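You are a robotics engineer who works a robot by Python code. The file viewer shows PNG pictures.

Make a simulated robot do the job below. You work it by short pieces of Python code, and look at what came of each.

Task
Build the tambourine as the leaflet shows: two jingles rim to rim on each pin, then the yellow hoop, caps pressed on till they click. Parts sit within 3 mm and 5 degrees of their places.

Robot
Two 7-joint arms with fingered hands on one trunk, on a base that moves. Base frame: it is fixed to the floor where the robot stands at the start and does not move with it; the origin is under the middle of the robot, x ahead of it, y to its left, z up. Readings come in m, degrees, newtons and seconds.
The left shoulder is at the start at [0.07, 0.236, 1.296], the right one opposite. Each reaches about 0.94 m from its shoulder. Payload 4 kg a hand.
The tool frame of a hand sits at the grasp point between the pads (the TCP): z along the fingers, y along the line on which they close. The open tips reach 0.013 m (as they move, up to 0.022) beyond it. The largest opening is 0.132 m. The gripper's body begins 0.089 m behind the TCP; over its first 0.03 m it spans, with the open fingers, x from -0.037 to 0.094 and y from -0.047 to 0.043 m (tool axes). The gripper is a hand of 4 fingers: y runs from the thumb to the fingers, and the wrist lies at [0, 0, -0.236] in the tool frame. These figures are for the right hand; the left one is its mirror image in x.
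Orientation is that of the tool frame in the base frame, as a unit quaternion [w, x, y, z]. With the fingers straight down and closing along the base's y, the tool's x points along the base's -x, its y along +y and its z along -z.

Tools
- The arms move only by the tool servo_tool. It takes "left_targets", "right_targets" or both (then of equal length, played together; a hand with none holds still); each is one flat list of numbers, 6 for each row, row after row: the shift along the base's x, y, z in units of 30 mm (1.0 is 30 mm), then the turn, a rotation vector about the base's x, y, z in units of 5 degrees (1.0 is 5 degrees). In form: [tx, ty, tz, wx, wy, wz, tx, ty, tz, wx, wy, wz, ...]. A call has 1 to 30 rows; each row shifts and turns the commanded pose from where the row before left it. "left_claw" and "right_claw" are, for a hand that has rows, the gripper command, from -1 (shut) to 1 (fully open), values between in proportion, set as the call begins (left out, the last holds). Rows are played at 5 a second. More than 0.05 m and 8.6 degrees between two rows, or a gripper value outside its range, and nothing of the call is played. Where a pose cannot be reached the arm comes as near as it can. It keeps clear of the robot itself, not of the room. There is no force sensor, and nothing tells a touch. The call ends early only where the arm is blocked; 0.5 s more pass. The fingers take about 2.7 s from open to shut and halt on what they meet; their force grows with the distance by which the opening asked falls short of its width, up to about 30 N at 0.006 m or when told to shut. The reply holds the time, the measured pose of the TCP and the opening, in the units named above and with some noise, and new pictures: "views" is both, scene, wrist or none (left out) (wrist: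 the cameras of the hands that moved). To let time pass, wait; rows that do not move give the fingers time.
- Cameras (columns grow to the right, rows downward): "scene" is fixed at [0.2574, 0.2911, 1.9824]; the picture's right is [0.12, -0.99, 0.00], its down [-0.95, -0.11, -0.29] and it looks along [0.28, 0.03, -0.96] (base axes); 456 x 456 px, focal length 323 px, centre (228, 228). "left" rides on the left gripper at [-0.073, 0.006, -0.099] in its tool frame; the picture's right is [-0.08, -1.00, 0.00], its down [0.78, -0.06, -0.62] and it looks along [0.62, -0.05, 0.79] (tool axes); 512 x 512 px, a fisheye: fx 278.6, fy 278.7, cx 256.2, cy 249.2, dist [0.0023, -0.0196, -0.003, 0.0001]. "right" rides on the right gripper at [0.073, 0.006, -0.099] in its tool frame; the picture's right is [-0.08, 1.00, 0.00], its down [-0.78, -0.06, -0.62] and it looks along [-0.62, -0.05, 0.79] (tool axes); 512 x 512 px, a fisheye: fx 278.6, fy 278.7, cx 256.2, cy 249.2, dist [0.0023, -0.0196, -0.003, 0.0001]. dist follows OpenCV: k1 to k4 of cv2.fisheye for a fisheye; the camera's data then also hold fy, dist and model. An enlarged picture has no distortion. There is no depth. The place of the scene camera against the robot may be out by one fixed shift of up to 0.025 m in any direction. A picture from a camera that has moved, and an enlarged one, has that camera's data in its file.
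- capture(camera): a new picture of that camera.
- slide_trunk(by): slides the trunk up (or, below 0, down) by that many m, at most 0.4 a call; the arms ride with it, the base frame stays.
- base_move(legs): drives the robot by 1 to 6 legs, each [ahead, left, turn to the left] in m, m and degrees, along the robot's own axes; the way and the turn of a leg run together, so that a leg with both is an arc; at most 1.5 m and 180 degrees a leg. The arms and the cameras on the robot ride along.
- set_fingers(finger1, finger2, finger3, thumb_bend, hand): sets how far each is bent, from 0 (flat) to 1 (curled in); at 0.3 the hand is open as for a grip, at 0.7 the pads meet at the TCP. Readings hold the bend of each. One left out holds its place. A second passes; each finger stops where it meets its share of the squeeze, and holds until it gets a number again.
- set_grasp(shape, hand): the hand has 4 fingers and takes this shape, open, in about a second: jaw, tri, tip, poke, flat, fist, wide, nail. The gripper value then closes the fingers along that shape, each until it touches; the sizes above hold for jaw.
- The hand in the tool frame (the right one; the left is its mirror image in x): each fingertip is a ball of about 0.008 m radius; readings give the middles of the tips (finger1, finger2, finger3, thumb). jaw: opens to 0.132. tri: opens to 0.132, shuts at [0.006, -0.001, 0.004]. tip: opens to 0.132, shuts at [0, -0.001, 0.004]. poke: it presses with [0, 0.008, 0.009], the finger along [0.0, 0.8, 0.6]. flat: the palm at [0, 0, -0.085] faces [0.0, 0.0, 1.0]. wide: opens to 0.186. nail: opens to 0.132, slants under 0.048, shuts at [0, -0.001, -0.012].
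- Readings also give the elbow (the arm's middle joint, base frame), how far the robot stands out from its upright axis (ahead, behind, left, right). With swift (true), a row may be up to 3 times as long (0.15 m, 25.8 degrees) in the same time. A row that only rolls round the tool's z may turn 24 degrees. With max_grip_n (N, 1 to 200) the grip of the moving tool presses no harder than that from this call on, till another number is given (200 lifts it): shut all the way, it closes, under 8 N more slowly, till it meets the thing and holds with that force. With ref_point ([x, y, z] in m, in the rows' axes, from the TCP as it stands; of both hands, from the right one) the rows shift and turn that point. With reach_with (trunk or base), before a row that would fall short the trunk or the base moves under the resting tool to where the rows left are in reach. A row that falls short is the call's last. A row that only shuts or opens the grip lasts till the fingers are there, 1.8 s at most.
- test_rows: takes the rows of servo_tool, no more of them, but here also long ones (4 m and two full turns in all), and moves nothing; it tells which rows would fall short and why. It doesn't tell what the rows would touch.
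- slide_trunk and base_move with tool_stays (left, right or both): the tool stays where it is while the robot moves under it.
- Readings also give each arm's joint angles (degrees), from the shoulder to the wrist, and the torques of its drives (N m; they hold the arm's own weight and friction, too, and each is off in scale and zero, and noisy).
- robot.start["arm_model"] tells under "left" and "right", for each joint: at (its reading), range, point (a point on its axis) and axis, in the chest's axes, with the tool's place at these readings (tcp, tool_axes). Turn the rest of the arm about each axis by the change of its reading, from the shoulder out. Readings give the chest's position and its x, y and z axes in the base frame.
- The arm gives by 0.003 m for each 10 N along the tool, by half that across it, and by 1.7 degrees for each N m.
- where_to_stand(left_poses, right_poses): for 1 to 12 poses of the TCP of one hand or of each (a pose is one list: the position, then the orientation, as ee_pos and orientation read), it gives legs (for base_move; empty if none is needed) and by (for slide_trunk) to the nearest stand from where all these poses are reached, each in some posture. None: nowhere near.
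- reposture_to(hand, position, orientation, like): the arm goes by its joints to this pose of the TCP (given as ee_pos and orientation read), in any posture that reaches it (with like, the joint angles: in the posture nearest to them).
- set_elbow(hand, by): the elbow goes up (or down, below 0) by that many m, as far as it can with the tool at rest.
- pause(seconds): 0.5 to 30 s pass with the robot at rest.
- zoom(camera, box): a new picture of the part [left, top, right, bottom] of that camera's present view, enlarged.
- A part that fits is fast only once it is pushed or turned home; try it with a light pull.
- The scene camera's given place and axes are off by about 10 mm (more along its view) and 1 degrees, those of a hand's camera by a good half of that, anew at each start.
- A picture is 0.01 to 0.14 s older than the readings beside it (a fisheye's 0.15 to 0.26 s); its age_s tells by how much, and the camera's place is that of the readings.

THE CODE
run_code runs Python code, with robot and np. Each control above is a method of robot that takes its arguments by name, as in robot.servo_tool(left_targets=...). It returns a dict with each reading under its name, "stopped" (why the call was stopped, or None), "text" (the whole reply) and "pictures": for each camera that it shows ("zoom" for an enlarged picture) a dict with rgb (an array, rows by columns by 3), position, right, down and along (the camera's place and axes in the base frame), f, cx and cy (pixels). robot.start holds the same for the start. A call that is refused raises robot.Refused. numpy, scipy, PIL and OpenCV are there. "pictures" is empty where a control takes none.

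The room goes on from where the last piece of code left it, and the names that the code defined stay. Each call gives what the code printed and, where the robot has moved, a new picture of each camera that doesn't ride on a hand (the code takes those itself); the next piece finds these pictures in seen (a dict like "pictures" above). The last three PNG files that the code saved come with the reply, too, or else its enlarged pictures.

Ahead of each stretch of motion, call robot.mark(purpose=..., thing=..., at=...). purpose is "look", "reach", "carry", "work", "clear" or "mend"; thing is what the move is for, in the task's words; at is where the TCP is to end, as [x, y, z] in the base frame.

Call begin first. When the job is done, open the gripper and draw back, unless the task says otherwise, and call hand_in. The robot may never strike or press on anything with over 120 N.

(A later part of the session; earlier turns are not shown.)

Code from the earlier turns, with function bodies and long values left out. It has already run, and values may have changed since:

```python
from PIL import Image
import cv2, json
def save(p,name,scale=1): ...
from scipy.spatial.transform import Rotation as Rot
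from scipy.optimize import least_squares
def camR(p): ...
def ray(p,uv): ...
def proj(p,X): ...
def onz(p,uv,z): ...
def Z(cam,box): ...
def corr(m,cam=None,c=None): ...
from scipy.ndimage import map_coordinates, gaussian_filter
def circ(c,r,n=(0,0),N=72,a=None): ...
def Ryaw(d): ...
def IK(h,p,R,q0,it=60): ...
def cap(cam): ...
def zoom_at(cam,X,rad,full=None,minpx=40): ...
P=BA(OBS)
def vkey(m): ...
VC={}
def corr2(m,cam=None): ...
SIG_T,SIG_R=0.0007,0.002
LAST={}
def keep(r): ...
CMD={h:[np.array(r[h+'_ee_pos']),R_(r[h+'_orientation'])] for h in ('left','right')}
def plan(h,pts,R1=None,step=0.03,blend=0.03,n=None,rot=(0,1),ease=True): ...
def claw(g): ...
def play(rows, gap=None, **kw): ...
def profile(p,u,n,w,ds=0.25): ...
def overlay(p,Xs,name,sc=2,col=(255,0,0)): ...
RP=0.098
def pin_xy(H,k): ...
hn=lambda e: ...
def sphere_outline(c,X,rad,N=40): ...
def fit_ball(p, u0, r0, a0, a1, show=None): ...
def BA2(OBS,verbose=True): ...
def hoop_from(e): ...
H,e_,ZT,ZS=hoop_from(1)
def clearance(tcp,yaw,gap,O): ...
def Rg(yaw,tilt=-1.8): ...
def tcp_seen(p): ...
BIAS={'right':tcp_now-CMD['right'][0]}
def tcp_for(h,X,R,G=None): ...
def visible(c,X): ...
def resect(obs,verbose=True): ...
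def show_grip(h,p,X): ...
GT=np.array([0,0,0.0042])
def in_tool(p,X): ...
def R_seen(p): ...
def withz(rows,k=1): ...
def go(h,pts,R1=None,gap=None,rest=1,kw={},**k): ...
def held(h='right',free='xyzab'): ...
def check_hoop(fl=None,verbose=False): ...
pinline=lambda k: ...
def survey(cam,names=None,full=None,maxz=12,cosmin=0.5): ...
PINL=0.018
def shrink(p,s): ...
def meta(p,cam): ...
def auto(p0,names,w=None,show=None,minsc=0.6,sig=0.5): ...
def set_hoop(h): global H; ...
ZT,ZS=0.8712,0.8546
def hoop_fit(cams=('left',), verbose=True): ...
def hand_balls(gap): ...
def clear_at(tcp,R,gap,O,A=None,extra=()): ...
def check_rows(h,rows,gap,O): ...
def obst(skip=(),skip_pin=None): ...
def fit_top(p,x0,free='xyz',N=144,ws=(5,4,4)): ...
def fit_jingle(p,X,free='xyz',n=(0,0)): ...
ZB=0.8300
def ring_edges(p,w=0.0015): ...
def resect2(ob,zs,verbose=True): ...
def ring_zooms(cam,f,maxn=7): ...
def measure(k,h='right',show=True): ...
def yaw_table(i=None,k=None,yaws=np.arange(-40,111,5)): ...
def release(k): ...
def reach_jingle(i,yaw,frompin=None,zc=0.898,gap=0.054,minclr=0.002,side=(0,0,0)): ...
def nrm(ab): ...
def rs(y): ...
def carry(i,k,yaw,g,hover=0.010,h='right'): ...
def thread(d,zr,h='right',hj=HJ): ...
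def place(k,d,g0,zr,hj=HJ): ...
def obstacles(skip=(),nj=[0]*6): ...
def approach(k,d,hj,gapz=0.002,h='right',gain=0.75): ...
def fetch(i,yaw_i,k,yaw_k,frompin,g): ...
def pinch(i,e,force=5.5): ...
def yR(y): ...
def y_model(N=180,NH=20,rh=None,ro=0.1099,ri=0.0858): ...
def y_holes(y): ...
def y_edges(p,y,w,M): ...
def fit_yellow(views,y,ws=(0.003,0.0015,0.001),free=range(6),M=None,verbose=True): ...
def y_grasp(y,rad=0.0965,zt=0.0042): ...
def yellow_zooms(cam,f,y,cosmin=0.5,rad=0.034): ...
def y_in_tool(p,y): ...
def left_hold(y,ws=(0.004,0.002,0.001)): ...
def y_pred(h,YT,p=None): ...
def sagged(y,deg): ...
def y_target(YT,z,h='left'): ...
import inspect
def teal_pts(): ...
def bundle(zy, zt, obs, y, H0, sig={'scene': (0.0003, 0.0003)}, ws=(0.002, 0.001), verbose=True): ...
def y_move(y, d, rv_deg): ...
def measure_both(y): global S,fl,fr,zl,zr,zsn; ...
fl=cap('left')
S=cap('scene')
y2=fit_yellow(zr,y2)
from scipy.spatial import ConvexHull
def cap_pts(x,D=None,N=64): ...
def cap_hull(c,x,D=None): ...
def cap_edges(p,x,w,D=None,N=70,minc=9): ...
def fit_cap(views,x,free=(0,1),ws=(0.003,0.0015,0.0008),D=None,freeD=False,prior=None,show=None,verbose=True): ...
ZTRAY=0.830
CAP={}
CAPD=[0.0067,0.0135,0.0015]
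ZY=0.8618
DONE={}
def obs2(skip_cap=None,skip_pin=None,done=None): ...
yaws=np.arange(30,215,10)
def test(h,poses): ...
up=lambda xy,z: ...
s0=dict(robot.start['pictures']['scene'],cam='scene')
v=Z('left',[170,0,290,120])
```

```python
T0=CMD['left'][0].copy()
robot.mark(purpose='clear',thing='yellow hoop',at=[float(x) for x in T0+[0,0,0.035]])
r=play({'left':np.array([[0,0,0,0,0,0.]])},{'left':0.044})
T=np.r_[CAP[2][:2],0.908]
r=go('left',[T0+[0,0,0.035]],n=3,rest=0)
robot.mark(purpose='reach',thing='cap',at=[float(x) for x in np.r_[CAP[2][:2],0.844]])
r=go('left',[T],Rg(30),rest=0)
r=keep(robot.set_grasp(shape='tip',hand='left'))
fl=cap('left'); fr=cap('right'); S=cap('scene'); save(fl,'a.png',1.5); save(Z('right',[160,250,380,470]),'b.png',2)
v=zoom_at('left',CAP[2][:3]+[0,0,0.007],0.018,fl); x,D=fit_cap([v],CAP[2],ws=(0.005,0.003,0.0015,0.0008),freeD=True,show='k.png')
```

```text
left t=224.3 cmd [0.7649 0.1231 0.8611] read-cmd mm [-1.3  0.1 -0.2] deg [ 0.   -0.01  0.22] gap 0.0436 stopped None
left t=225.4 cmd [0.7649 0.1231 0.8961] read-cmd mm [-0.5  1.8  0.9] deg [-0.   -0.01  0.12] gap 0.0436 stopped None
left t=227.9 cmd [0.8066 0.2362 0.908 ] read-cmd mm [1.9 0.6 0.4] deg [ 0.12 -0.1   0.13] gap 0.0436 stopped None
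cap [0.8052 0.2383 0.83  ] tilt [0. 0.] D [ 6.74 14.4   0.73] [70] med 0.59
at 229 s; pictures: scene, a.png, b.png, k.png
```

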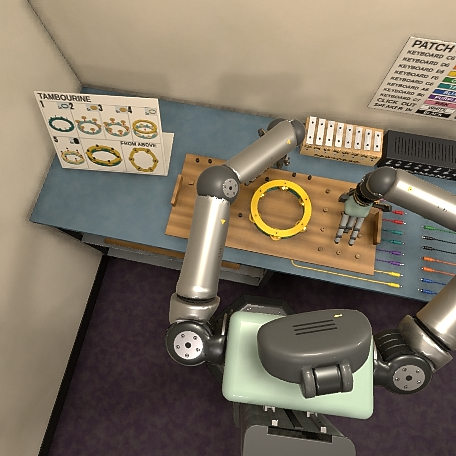

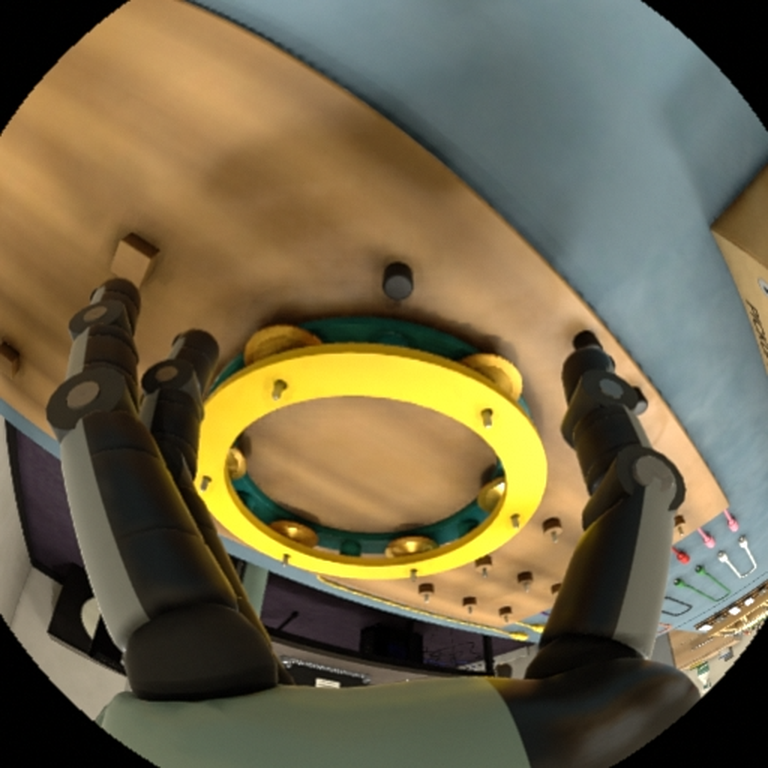

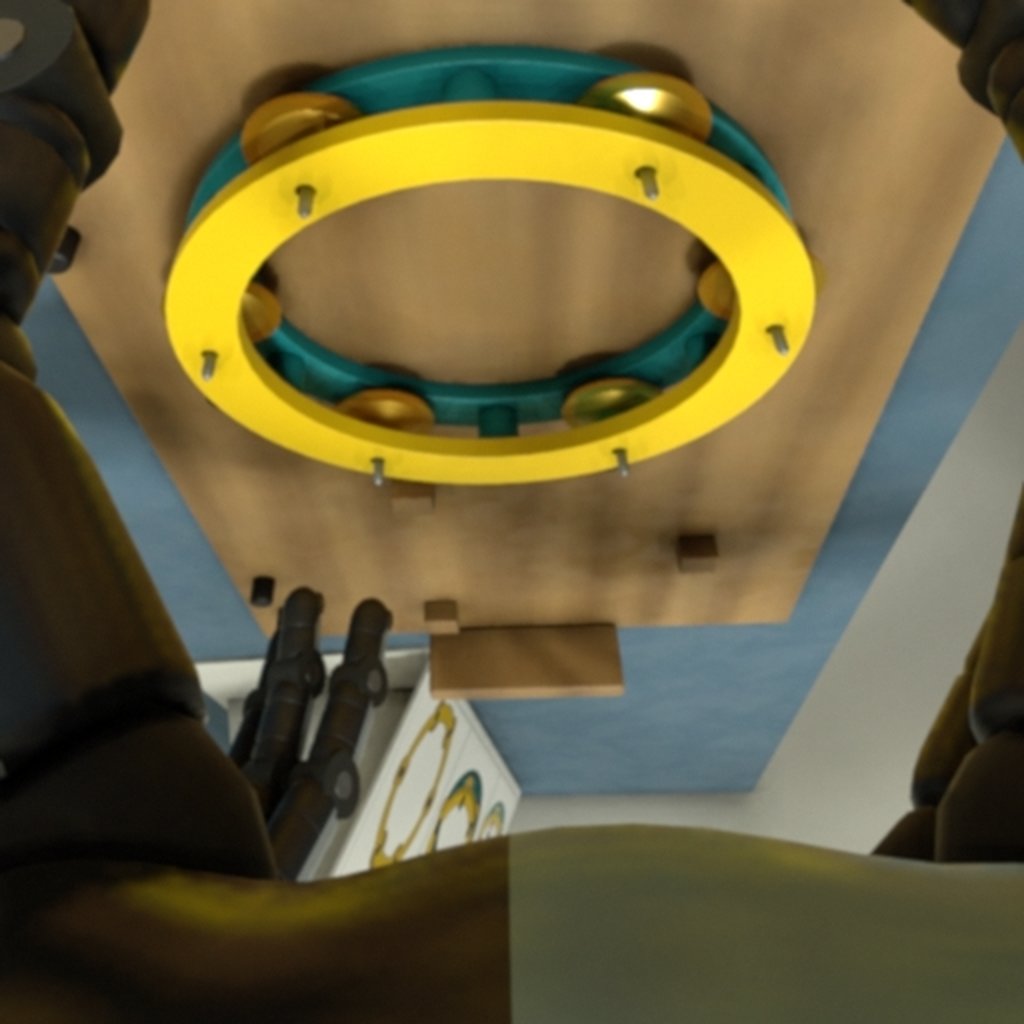

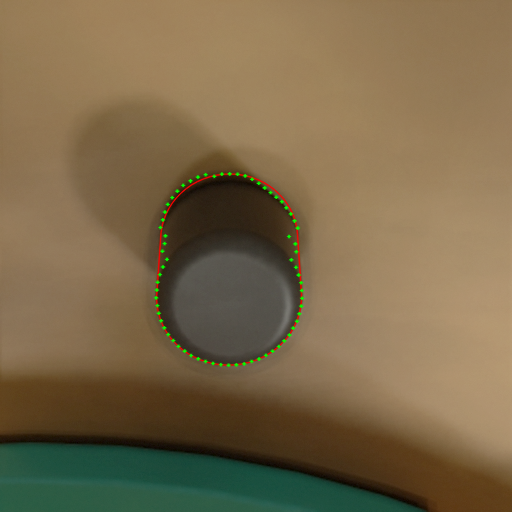

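```python
y=y2.copy(); y[2]=0.862; y[3:5]=0
zr=yellow_zooms('right',fr,y,rad=0.05); zl=yellow_zooms('left',fl,y,rad=0.04); zsn=yellow_zooms('scene',S,y,rad=0.05)
for z_ in (zr,zl,zsn): yy=fit_yellow(z_,y,free=range(6) if z_ is not zsn else [0,1,5])
set_hoop([yy[0],yy[1],yy[5]])
ob_l,zs_l=survey('left',names=[f'p{k}_1' for k in range(6)],full=fl,cosmin=0.3)
ob_r,zs_r=survey('right',names=[f'p{k}_1' for k in range(6)],full=fr,cosmin=0.3)
print([o[1] for o in ob_l+ob_r], PINL)
YS=bundle(zr+zl+zsn,ring_zooms('right',fr)+ring_zooms('left',fl),ob_l+ob_r,yy,H,ws=(0.002,0.001))
ims=[]
for k in range(6):
    v=zoom_at('left',np.r_[pin_xy(H,k),0.866],0.009,fl); overlay(v,[circ(np.r_[pin_xy(H,k),ZT],0.0008,N=10),circ(y_holes(YS)[k],0.003,N=20)],'t.png',1); ims.append(np.asarray(Image.open('t.png')))
Image.fromarray(np.r_[np.concatenate(ims[:3],1),np.concatenate(ims[3:],1)]).save('a.png')
```

```text
yellow [0.6834 0.1777 0.8621] deg [-0.2  -0.11 -5.02] edges {-2: 606, -1: 532, 0: 52, 1: 48, 2: 64, 3: 51, 4: 55, 5: 78} med 0.64
yellow [0.6856 0.1797 0.8626] deg [-0.06  0.07 -5.08] edges {-2: 441, -1: 345, 0: 25, 1: 51, 2: 33, 3: 32, 4: 48, 5: 34} med 0.63
yellow [0.6844 0.1782 0.862 ] deg [ 0.    0.   -5.07] edges {-2: 629, -1: 548, 0: 60, 1: 54, 2: 57, 3: 60, 4: 60, 5: 60} med 1.02
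['p3_1', 'p4_1', 'p2_1', 'p1_1', 'p0_1', 'p5_1', 'p0_1', 'p5_1', 'p4_1', 'p1_1', 'p2_1', 'p3_1'] 0.018
y [0.6846 0.1786 0.862 ] [-0.07  0.08 -5.09] H [0.6841 0.1787] -5.07 rel [ 0.54 -0.11] -0.02 sd [0.06 0.08 0.96]
  left [-0.3  0.1 -0.1 -0.9 -1.  -0.6] 1008 1 ['p3_1', 'p4_1', 'p2_1', 'p1_1', 'p0_1', 'p5_1']
  right [ 2.   3.1 -1.6  1.3  0.5 -0.6] 1482 20 ['p0_1', 'p5_1', 'p4_1', 'p1_1', 'p2_1', 'p3_1']
  scene [ 0.1 -0.1  0.  -0.1  0.1  0.2] 1528 0 []
hole-pin [[0.5, -0.1], [0.5, -0.1], [0.5, -0.1], [0.6, -0.1], [0.6, -0.1], [0.5, -0.1]]
at 229 s; pictures: t.png, a.png
```

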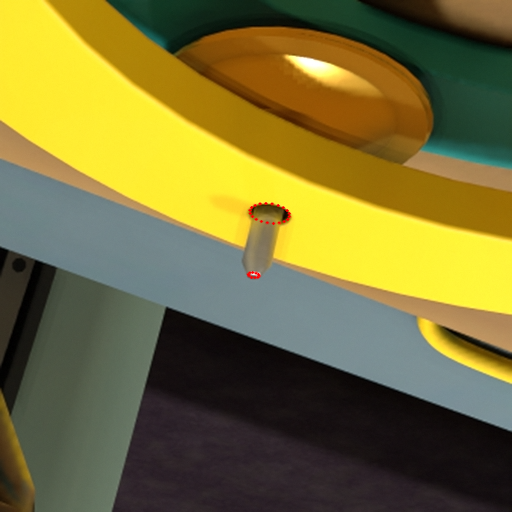

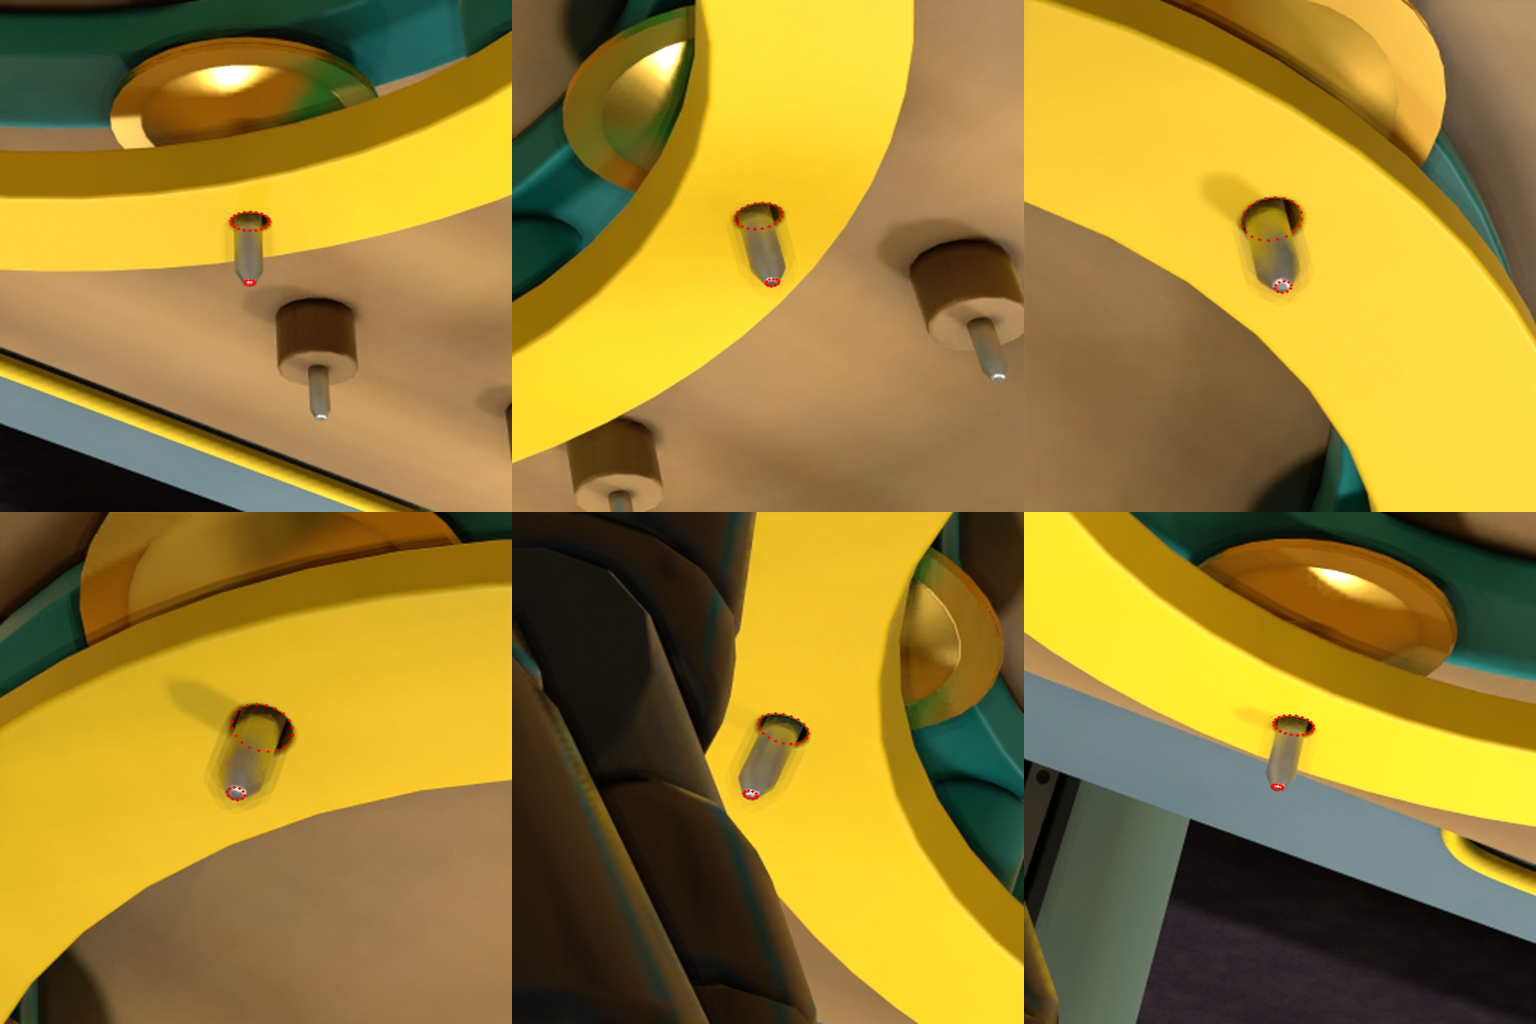

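```python
print(ZB,GT,BIAS, tcp_seen(fl)-CMD['left'][0])
v_hi=zoom_at('left',CAP[2][:3]+[0,0,0.007],0.018,fl)
CAP[2]=fit_cap([v_hi],CAP[2],ws=(0.003,0.0015,0.0008))
for i in (3,4,5):
    v=zoom_at('scene',CAP[i][:3]+[0,0,0.007],0.018,S); print(i,CAP[i][:2]); x=fit_cap([v],CAP[i],ws=(0.004,0.002,0.0012))
    if i==3: CAP[3]=x
GC=np.array([0,-0.0005,0.0042]); HG=0.0098   # pinch centre in the tool; its height over the cap's foot
R=Rg(30); T=tcp_for('left',CAP[2][:3]+[0,0,HG],R,GC)
rows=withz(plan('left',[T+[0,0,0.03],T],R,n=9),3); print(T,check_rows('left',rows,0.03,obs2(skip_cap=2)),check_rows('left',rows[:5],0.13,obs2(skip_cap=2)))
robot.mark(purpose='reach',thing='cap',at=[float(x) for x in T])
r=play({'left':rows},{'left':0.028})
fl=cap('left'); save(fl,'a.png',1.5)
v=zoom_at('left',CAP[2][:3]+[0,0,0.007],0.03,fl); save(v,'b.png',2)
v=zoom_at('left',CAP[2][:3]+[0,0,0.007],0.016,fl); x=fit_cap([v],CAP[2],show='k.png'); print('cap foot in tool',np.round(in_tool(fl,x[:3])*1000,1),'tcp',tcp_seen(fl))
```

```text
0.83 [0.     0.     0.0042] {'right': array([-0.0019, -0.0029,  0.0018]), 'left': array([-0.0003, -0.0006, -0.0003])} [-0.0002  0.0009  0.0002]
cap [0.804  0.2369 0.83  ] tilt [0. 0.] D [ 6.7 13.5  1.5] [67] med 1.83
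3 [0.6491 0.3225]
cap [0.6474 0.3228 0.83  ] tilt [0. 0.] D [ 6.7 13.5  1.5] [70] med 0.41
4 [0.8322 0.1366]
cap [0.8323 0.1351 0.83  ] tilt [0. 0.] D [ 6.7 13.5  1.5] [68] med 0.29
5 [0.8272 0.0779]
cap [0.827  0.0757 0.83  ] tilt [0. 0.] D [ 6.7 13.5  1.5] [66] med 0.28
[0.8041 0.2378 0.8443] (0.0118, 'jingle', 2, 8) (0.0244, 'jingle', 0, 4)
left t=231.7 cmd [0.8041 0.2378 0.8443] read-cmd mm [-0.5  0.3  0.6] deg [-0.02 -0.01  0.13] gap 0.028 stopped None
cap [0.8049 0.2366 0.83  ] tilt [0. 0.] D [ 6.7 13.5  1.5] [8] med 6.39
cap foot in tool [-0.5 -3.4 12.8] tcp [0.8029 0.2389 0.8429]
at 232 s; pictures: scene, a.png, b.png, k.png
```

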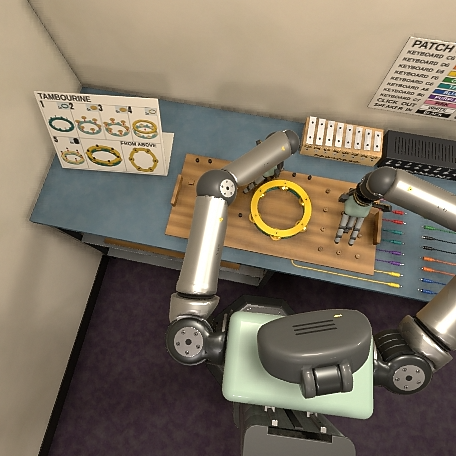

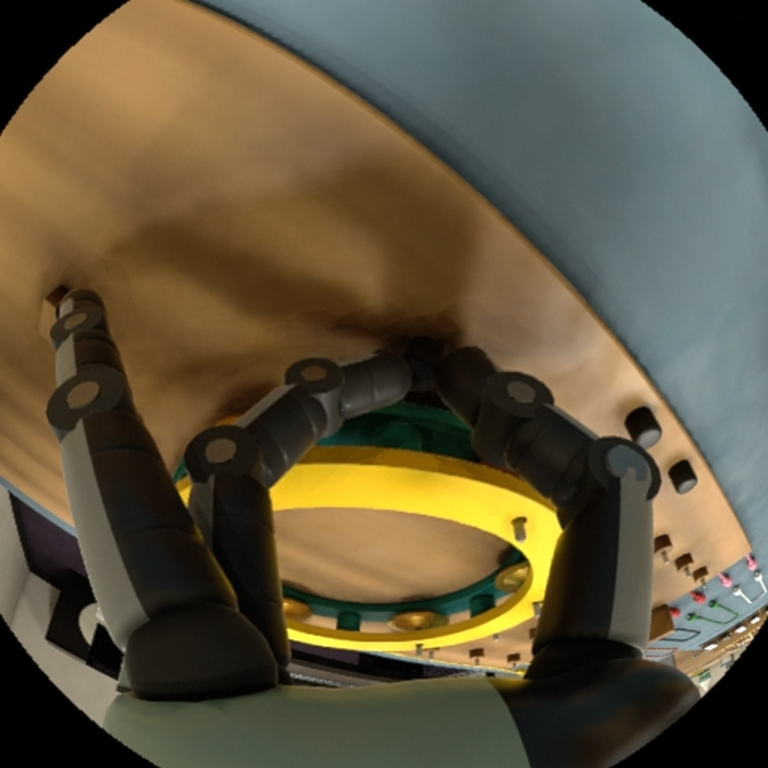

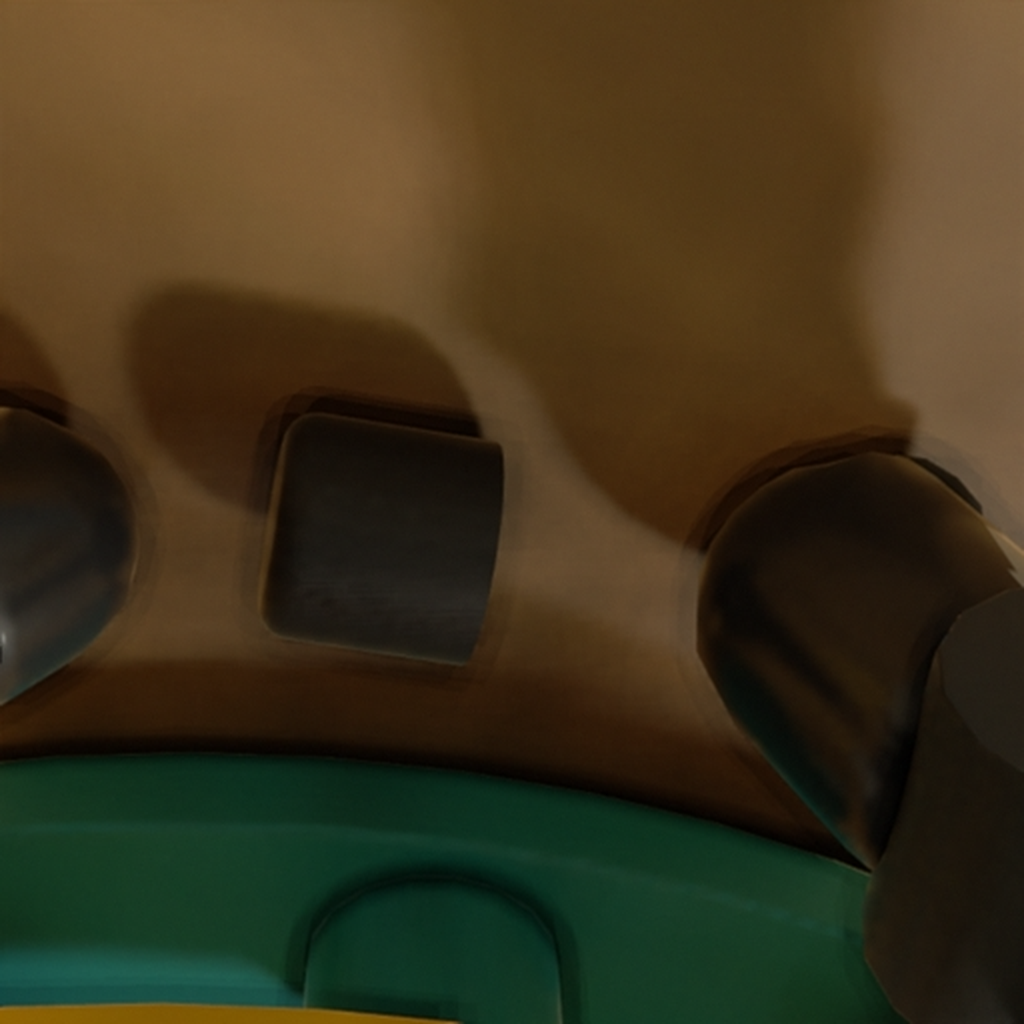

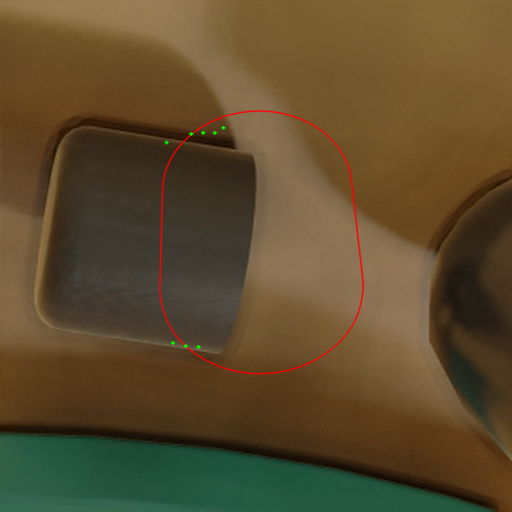

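```python
print(r['text']); print(fl.get('age_s'))
im=np.asarray(fl['rgb'])[190:300,230:340]; Image.fromarray((255*(im/255.)**0.55).astype(np.uint8)).resize((880,880),Image.BICUBIC).save('a.png')
f2=cap('left'); print(f2.get('age_s')); save(f2,'b.png',1.5)
v=zoom_at('left',CAP[2][:3]+[0,0,0.007],0.03,f2); save(v,'c.png',1.5)
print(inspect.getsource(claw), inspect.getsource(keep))
```

```text
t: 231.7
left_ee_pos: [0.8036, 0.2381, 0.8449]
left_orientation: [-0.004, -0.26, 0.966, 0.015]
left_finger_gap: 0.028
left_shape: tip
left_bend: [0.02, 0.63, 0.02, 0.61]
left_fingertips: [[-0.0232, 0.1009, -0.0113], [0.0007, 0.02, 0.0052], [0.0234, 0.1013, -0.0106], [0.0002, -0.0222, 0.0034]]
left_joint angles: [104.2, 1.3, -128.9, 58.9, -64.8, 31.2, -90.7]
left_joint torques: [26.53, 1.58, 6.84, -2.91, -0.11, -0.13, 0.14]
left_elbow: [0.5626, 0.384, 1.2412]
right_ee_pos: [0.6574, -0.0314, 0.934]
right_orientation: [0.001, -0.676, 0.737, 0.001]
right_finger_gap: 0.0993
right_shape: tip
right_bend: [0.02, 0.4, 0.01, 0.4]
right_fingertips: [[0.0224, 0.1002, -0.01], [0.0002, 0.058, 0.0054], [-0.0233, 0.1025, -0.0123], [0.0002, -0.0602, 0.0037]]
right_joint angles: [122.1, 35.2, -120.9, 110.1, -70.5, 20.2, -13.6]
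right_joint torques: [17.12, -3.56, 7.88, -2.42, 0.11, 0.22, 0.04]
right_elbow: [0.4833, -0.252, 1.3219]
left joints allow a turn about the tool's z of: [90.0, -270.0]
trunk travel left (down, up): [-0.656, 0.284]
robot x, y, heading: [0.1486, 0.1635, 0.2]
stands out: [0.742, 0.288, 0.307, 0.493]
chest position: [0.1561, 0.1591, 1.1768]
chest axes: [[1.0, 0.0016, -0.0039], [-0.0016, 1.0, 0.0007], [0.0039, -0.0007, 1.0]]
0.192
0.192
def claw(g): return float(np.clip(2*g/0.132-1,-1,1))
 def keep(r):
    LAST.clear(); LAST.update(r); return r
at 232 s; pictures: a.png, b.png, c.png
```

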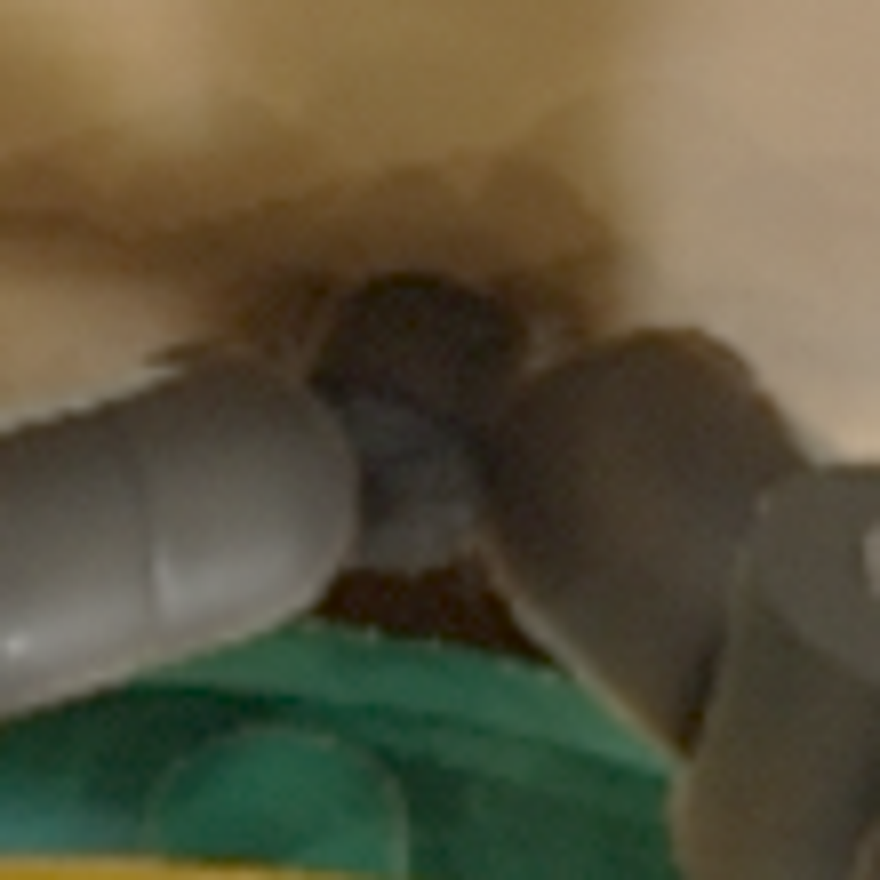

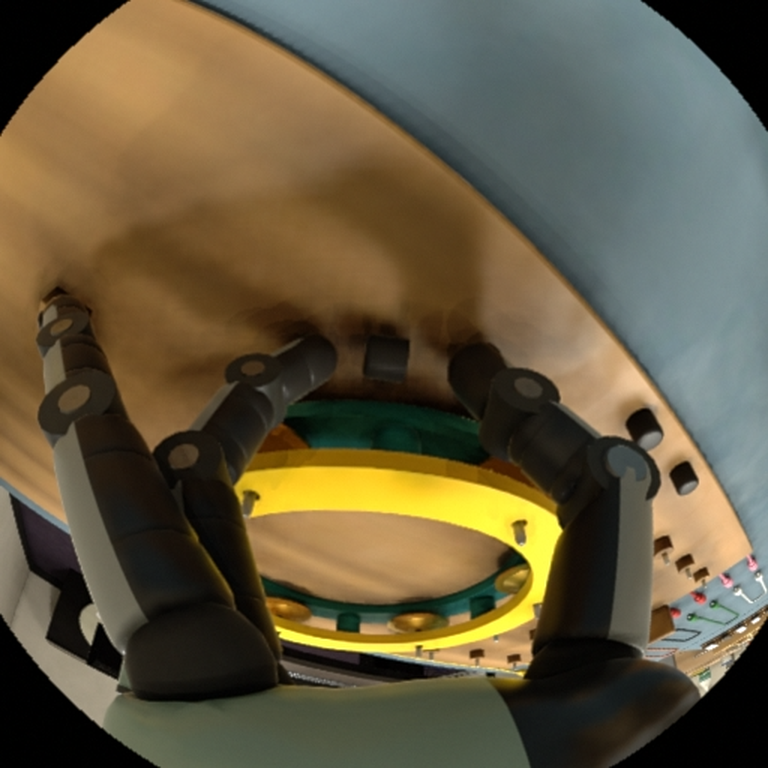

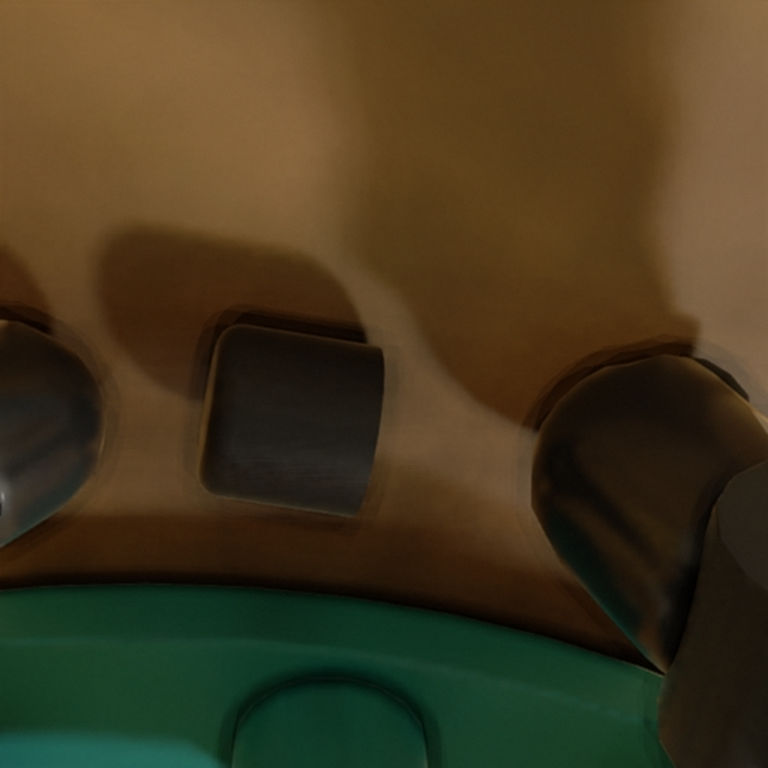

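```python
v=zoom_at('left',CAP[2][:3]+[0,0,0.007],0.022,f2)
ob_l,zs_l=survey('left',names=[f'p{k}_1' for k in range(6)],full=f2,cosmin=0.3); print([o[1] for o in ob_l])
S=cap('scene'); zl=yellow_zooms('left',f2,YS,rad=0.04); zsn=yellow_zooms('scene',S,YS,rad=0.05)
def resect_y(zy,obs,y=None,ws=(0.003,0.0015,0.001),verbose=True):
    # tie one hand view to the yellow hoop (and pin tips), both taken as known
    y=YS if y is None else y; m0=meta(zy[0],zy[0]['cam']); k=vkey(m0); c0=corr(m0); Mo=y_model(); sg=np.r_[[SIG_R]*3,[SIG_T]*3]; v=VC.get(k,np.zeros(6))
    for w in ws:
        VC[k]=v; E=[(e[0],e[2]@camR(corr2(p)),e[3]) for p in zy for e in y_edges(p,y,w,Mo)]; I,N_,Sg=[np.array([e[i] for e in E]) for i in range(3)]; X=y[:3]+yR(y).apply(Mo[0][I])
        EO=[(P[o[1]],ray(o[0],o[2])[0]@camR(o[0])) for o in obs]
        def f(v):
            R=Rot.from_rotvec(v[:3]).as_matrix()@camR(c0); p0=c0['position']+v[3:]; e=np.sum(((X-p0)@R)*N_,1)/Sg; out=[e/(1+e**2/4)**0.35/np.sqrt(max(1,len(I)/60)),v/sg]
            for Xp,d in EO: q=(Xp-p0)@R; e=(q-d*np.linalg.norm(q))/0.0002; out.append(e/(1+e@e/4)**0.35)
            return np.concatenate(out)
        v=least_squares(f,v,x_scale=sg).x
    VC[k]=v
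    if verbose: print('  view',np.round(v*1000,1),len(I),[o[1] for o in obs])
fit_yellow(zsn,YS,free=[0,1,5]); resect_y(zl,ob_l); print('tcp',tcp_seen(f2))
def lying(x,y,a,z=None):
    # centre (x,y), closed top pointing along azimuth a
    u=np.array([np.cos(a),np.sin(a),0]); return np.r_[np.r_[x,y,(ZTRAY if z is None else z)+CAPD[0]]-u*CAPD[1]/2,np.cross([0,0,1],u)[:2]*np.pi/2]
c=corr2(v); X=onz(c,[252,278],ZTRAY+0.0067); print(X); save(v,'a.png',1)
def Rt(yaw,phi,tilt=-1.8): return Ryaw(yaw)*Rot.from_euler('x',tilt,degrees=True)*Rot.from_euler('y',phi,degrees=True)
q0=LAST['left_joint angles']
for k in (3,4,5):
    for yaw in (-60,-30,0,30):
        q=q0
        for t in np.linspace(0.1,1,10): q,e,m=IK('left',up(pin_xy(H,k),0.875),Rt(30+(yaw-30)*t,-65*t).as_matrix(),q,it=25)
        print(k,yaw,np.round(q),round(e,4),round(m))
```

```text
['p3_1', 'p2_1', 'p1_1', 'p0_1']
yellow [0.6846 0.1786 0.862 ] deg [-0.07  0.08 -5.08] edges {-2: 628, -1: 547, 0: 60, 1: 54, 2: 54, 3: 60, 4: 60, 5: 60} med 1.02
  view [ 2.1  0.5 -0.4  0.1 -0.   0. ] 761 ['p3_1', 'p2_1', 'p1_1', 'p0_1']
tcp [0.8027 0.2385 0.8442]
[[0.8036 0.237  0.8367]]
3 -60 [ 153.   19. -125.   19.    0.   90. -118.] 0.4222 17
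3 -30 [ 160.   13. -145.   19.    0.   82. -107.] 0.3889 2
3 0 [ 166.    5. -147.   19.   -0.   81.  -93.] 0.4421 0
3 30 [ 170.   -0. -147.   19.    0.   88.  -80.] 0.5694 0
4 -60 [ 153.   13. -124.    3.    0.  103. -117.] 0.382 1
4 -30 [ 158.    9. -145.    3.    0.   95. -106.] 0.3506 1
4 0 [ 163.    1. -147.    3.    0.   95.  -94.] 0.4167 0
4 30 [ 163.   -5. -147.    4.    0.  102.  -80.] 0.5474 0
5 -60 [ 156.    8. -124.    2.    0.  102. -113.] 0.3459 0
5 -30 [ 162.    4. -145.    2.    0.   97. -102.] 0.3236 0
5 0 [ 163.   -3. -147.    2.    0.   99.  -88.] 0.4014 0
5 30 [ 163.   -9. -147.    3.    0.  108.  -75.] 0.5317 0
at 232 s; pictures: a.png
```

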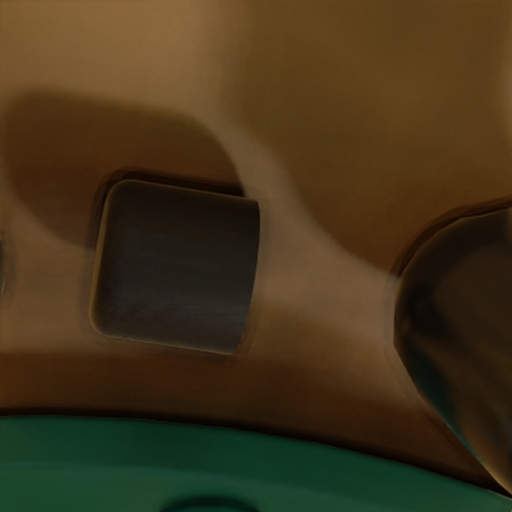

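```python
def seg(a,b,n): return [(a[0]+(b[0]-a[0])*t,(a[1]+(b[1]-a[1])*t,a[2]+(b[2]-a[2])*t)) for t in np.linspace(0,1,n+1)[1:]]
SD=np.array([0.80,0.40,0.845])
for yp in (120,90,60):
  for k,yaw in ((4,-60),(4,-30),(4,0),(4,30),(5,0),(3,-60),(3,-30)):
    pk=(SD,yp,25); pl_=(up(pin_xy(H,k),0.89),yaw,-65)
    poses=[(up(CMD['left'][0],0.89),Rg(30)),(SD,Rg(yp-90)),(SD+[0,0,0.03],Rt(yp-45,12)),(SD,Rt(yp,25))]+[(X,Rt(*a)) for X,a in seg((SD+[0,0,0.05],yp,25),pl_,6)]+[(up(pin_xy(H,k),0.87),Rt(yaw,-65))]
    print(yp,k,yaw,test('left',poses).split('\n')[0][:170])
```

```text
120 4 -60 left hand would fall short: row 10, 11 (row 10: joint 3, 7 at its end (1 is at the shoulder); short by 0.025 m and 26.0 degrees; another posture of the arm reaches the la
120 4 -30 left hand would fall short: row 10, 11 (row 10: joint 3 at its end (1 is at the shoulder); short by 0.018 m and 15.0 degrees; another posture of the arm reaches the last 
120 4 0 left hand would fall short: row 10, 11 (row 10: the arm would meet the robot's body; short by 0.016 m and 11.0 degrees; another posture of the arm reaches the last pose; 
120 4 30 left hand would fall short: row 10, 11 (row 10: the arm would meet the robot's body; short by 0.023 m and 14.0 degrees; the last pose is in reach with the trunk moved by 
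120 5 0 left hand would fall short: row 10, 11 (row 10: the arm would meet the robot's body; short by 0.05 m and 25.0 degrees; another posture of the arm reaches the last pose; w
120 3 -60 left hand would fall short: row 10, 11 (row 10: joint 3, 7 at its end (1 is at the shoulder); short by 0.013 m and 19.0 degrees; another posture of the arm reaches the la
120 3 -30 left hand would fall short: row 10, 11 (row 10: joint 3, 7 at its end (1 is at the shoulder); short by 0.003 m and 4.0 degrees; another posture of the arm reaches the las
90 4 -60 left hand would fall short: row 10, 11 (row 10: joint 3, 7 at its end (1 is at the shoulder); short by 0.029 m and 25.0 degrees; another posture of the arm reaches the la
90 4 -30 left hand would fall short: row 10, 11 (row 10: joint 3, 7 at its end (1 is at the shoulder); short by 0.016 m and 11.0 degrees; another posture of the arm reaches the la
90 4 0 left hand would fall short: row 10, 11 (row 10: the arm would meet the robot's body; short by 0.017 m and 10.0 degrees; another posture of the arm reaches the last pose; 
90 4 30 left hand would fall short: row 10, 11 (row 10: the arm would meet the robot's body; short by 0.023 m and 12.0 degrees; the last pose is in reach with the trunk moved by 
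90 5 0 left hand would fall short: row 10, 11 (row 10: the arm would meet the robot's body; short by 0.048 m and 20.0 degrees; another posture of the arm reaches the last pose; 
90 3 -60 left hand would fall short: row 10, 11 (row 10: joint 3, 7 at its end (1 is at the shoulder); short by 0.015 m and 19.0 degrees; another posture of the arm reaches the la
90 3 -30 left hand would fall short: row 10, 11 (row 10: joint 3, 7 at its end (1 is at the shoulder); short by 0.003 m and 3.0 degrees; another posture of the arm reaches the las
60 4 -60 left hand would fall short: row 10, 11 (row 10: joint 3, 7 at its end (1 is at the shoulder); short by 0.032 m and 24.0 degrees; another posture of the arm reaches the la
60 4 -30 left hand would fall short: row 10, 11 (row 10: joint 3, 7 at its end (1 is at the shoulder); short by 0.018 m and 11.0 degrees; another posture of the arm reaches the la
60 4 0 left hand would fall short: row 10, 11 (row 10: the arm would meet the robot's body; short by 0.016 m and 8.0 degrees; another posture of the arm reaches the last pose; w
60 4 30 left hand would fall short: row 10, 11 (row 10: the arm would meet the robot's body; short by 0.025 m and 11.0 degrees; the last pose is in reach with the trunk moved by 
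60 5 0 left hand would fall short: row 10, 11 (row 10: the arm would meet the robot's body; short by 0.049 m and 18.0 degrees; another posture of the arm reaches the last pose; 
60 3 -60 left hand would fall short: row 10, 11 (row 10: joint 3, 7 at its end (1 is at the shoulder); short by 0.018 m and 18.0 degrees; another posture of the arm reaches the la
60 3 -30 left hand would fall short: row 10, 11 (row 10: joint 3, 7 at its end (1 is at the shoulder); short by 0.003 m and 3.0 degrees; another posture of the arm reaches the las
at 232 s; pictures: scene
```

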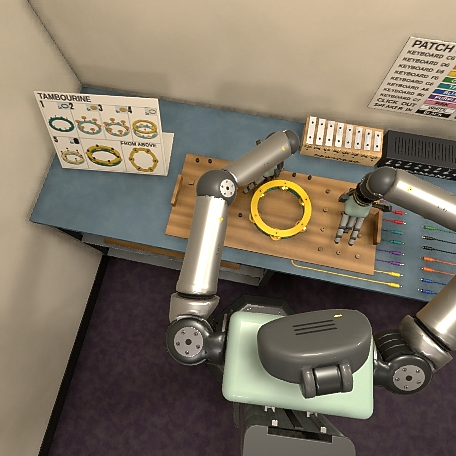

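```python
BODY=[((x_,y_,z_),0.012) for x_ in (-0.082,0.028) for y_ in (-0.035,0,0.031) for z_ in (-0.101,-0.12)]+[((0,0,-0.17),0.05),((0.06,0,-0.17),0.03),((0,0,-0.236),0.06)]
def obs3(**k):
    O=obs2(**k); O.append((0.72,0.2,0.6,ZTRAY,'tray')); return O
O=obs3(skip_cap=2); 
for phi in (-60,-55,-50,50,55,60):
  for k in (2,3,4):
    Ok=obs3(skip_cap=2,skip_pin=k); pk_=pin_xy(H,k)
    Ok+=[(H[0]+RP*np.cos(an),H[1]+RP*np.sin(an),0.012,ZY,'hoop') for an in np.radians(np.arange(0,360,3)) if np.hypot(H[0]+RP*np.cos(an)-pk_[0],H[1]+RP*np.sin(an)-pk_[1])>0.04]
    out=[]
    for yaw in ((-45,-30,-15,0,15,30,45) if phi<0 else (60,75,90,105,120,135,150)):
        R=Rt(yaw,phi); X=up(pk_,ZY+0.0095)-R.apply(GC); cl=clear_at(X,R,0.014,Ok,extra=BODY)
        if cl[0]<0.003: out.append(f'{yaw}:x'); continue
        yp=90; ph0=phi+90 if phi<0 else phi-90
        poses=[(up(CMD['left'][0],0.89),Rg(30)),(SD,Rg(30)),(SD+[0,0,0.03],Rt(60,ph0/2)),(SD,Rt(yp,ph0))]+[(X_,Rt(*a)) for X_,a in seg((SD+[0,0,0.05],yp,ph0),(X+[0,0,0.02],yaw,phi),6)]+[(X,R)]
        t=test('left',poses); out.append(f"{yaw}:{int(cl[0]*1000)}{'short' if 'fall short' in t.split(chr(10))[0] and 'would fall' in t else 'OK'}")
    print(phi,k,out)
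```

```text
-60 2 ['-45:9OK', '-30:7OK', '-15:4OK', '0:x', '15:x', '30:3short', '45:8short']
-60 3 ['-45:10short', '-30:12OK', '-15:10OK', '0:12OK', '15:9OK', '30:7OK', '45:4short']
-60 4 ['-45:7short', '-30:6short', '-15:6short', '0:7short', '15:10short', '30:12short', '45:12short']
-55 2 ['-45:10OK', '-30:8OK', '-15:5OK', '0:x', '15:x', '30:5OK', '45:10short']
-55 3 ['-45:12short', '-30:12OK', '-15:12OK', '0:12OK', '15:10OK', '30:8OK', '45:5OK']
-55 4 ['-45:8short', '-30:7short', '-15:8OK', '0:8OK', '15:12short', '30:12short', '45:12short']
-50 2 ['-45:10OK', '-30:8OK', '-15:8OK', '0:x', '15:x', '30:7OK', '45:12short']
-50 3 ['-45:13OK', '-30:13OK', '-15:13OK', '0:13OK', '15:10OK', '30:8OK', '45:8OK']
-50 4 ['-45:9short', '-30:8OK', '-15:9OK', '0:10OK', '15:13OK', '30:13OK', '45:13OK']
50 2 ['60:3short', '75:13short', '90:13short', '105:4short', '120:x', '135:x', '150:x']
50 3 ['60:9short', '75:8short', '90:x', '105:x', '120:3short', '135:13short', '150:13short']
50 4 ['60:9short', '75:7short', '90:7short', '105:8short', '120:9short', '135:8short', '150:x']
55 2 ['60:x', '75:12OK', '90:12OK', '105:x', '120:x', '135:x', '150:x']
55 3 ['60:9OK', '75:7OK', '90:x', '105:x', '120:x', '135:12OK', '150:12OK']
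55 4 ['60:8OK', '75:6OK', '90:7OK', '105:8OK', '120:9OK', '135:7OK', '150:x']
60 2 ['60:x', '75:9OK', '90:9OK', '105:x', '120:x', '135:x', '150:x']
60 3 ['60:9OK', '75:7OK', '90:x', '105:x', '120:x', '135:7OK', '150:5OK']
60 4 ['60:x', '75:6OK', '90:6OK', '105:8OK', '120:9OK', '135:7OK', '150:x']
at 232 s; pictures: scene
```

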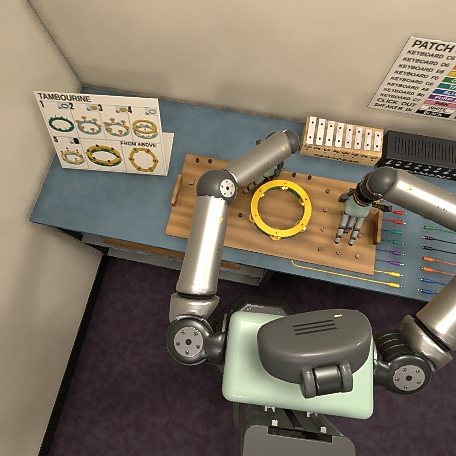

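```python
robot.mark(purpose='mend',thing='cap',at=[float(x) for x in CMD['left'][0]])
r=play({'left':np.zeros((1,6))},{'left':0.0},max_grip_n=6)
r=go('left',[CMD['left'][0]+[0,0,0.012]],n=3,rest=2)
print(r['left_fingertips'])
fl=cap('left'); v=zoom_at('left',tcp_seen(fl)-[0,0,0.006],0.022,fl); save(v,'a.png',1.5); save(fl,'b.png',1.5)
```

```text
left t=233.3 cmd [0.8041 0.2378 0.8443] read-cmd mm [-0.1  0.5  0.1] deg [-0.02 -0.01  0.13] gap 0.0084 stopped None
left t=234.8 cmd [0.8041 0.2378 0.8563] read-cmd mm [-1.2  1.4 -0.2] deg [ 0.12 -0.1   0.13] gap 0.0083 stopped None
[[-0.023, 0.0813, 0.002], [-0.0002, 0.012, 0.0054], [0.023, 0.0845, 0.0025], [0.0001, -0.0139, 0.0037]]
at 235 s; pictures: scene, a.png, b.png
```

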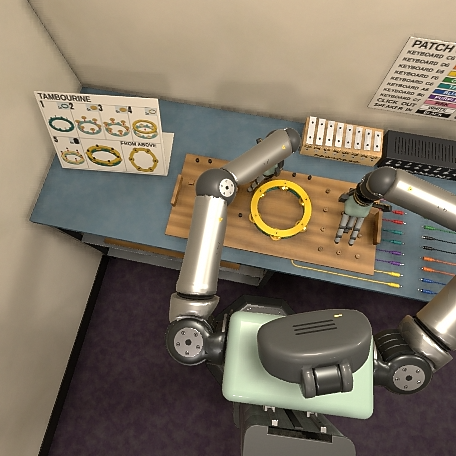

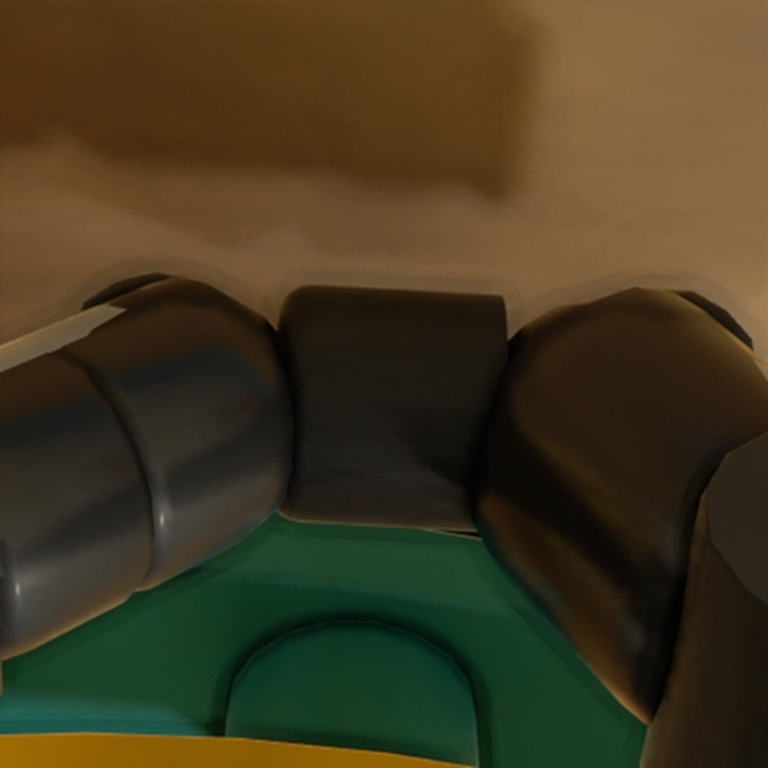

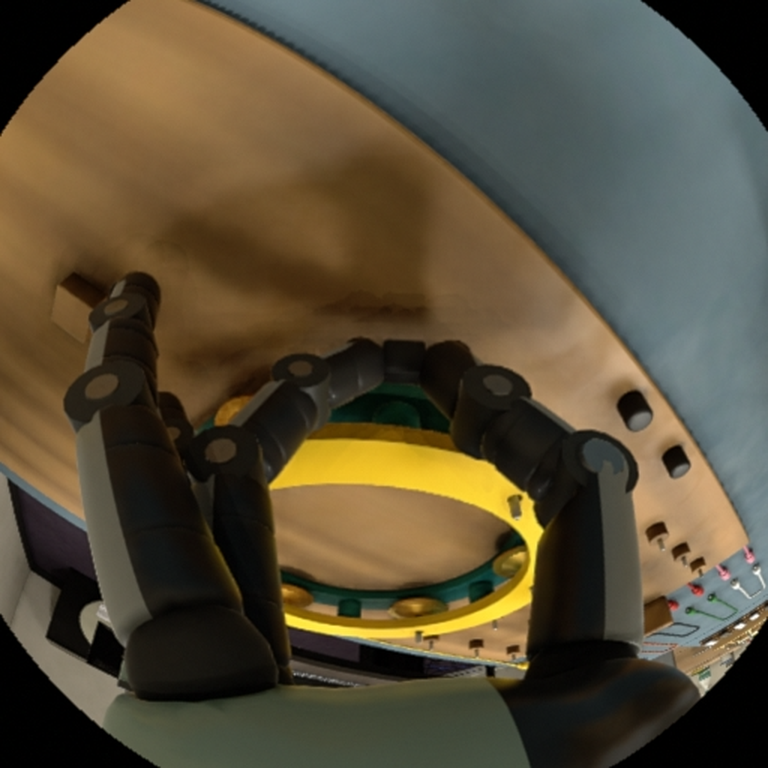

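```python
print(LAST['left_bend'])
S=cap('scene'); c=corr2(S)
for u in [(165.75,234),(373,275),(186.5,154),(380,187)]: print(onz(c,u,0.83))
v1=Z('scene',[160,200,220,260]); v1['cam']='scene'; save(v1,'a.png',2)
v2=Z('left',[330,170,500,340]); v2['cam']='left'; save(v2,'b.png',2)
v3=Z('scene',[290,125,350,185]); v3['cam']='scene'; save(v3,'c.png',2)
```

```text
[0.23, 0.67, 0.18, 0.68]
[[0.5465 0.5876 0.83  ]]
[[ 0.4817 -0.1627  0.83  ]]
[[0.8793 0.5618 0.83  ]]
[[ 0.8205 -0.191   0.83  ]]
at 235 s; pictures: a.png, b.png, c.png
```

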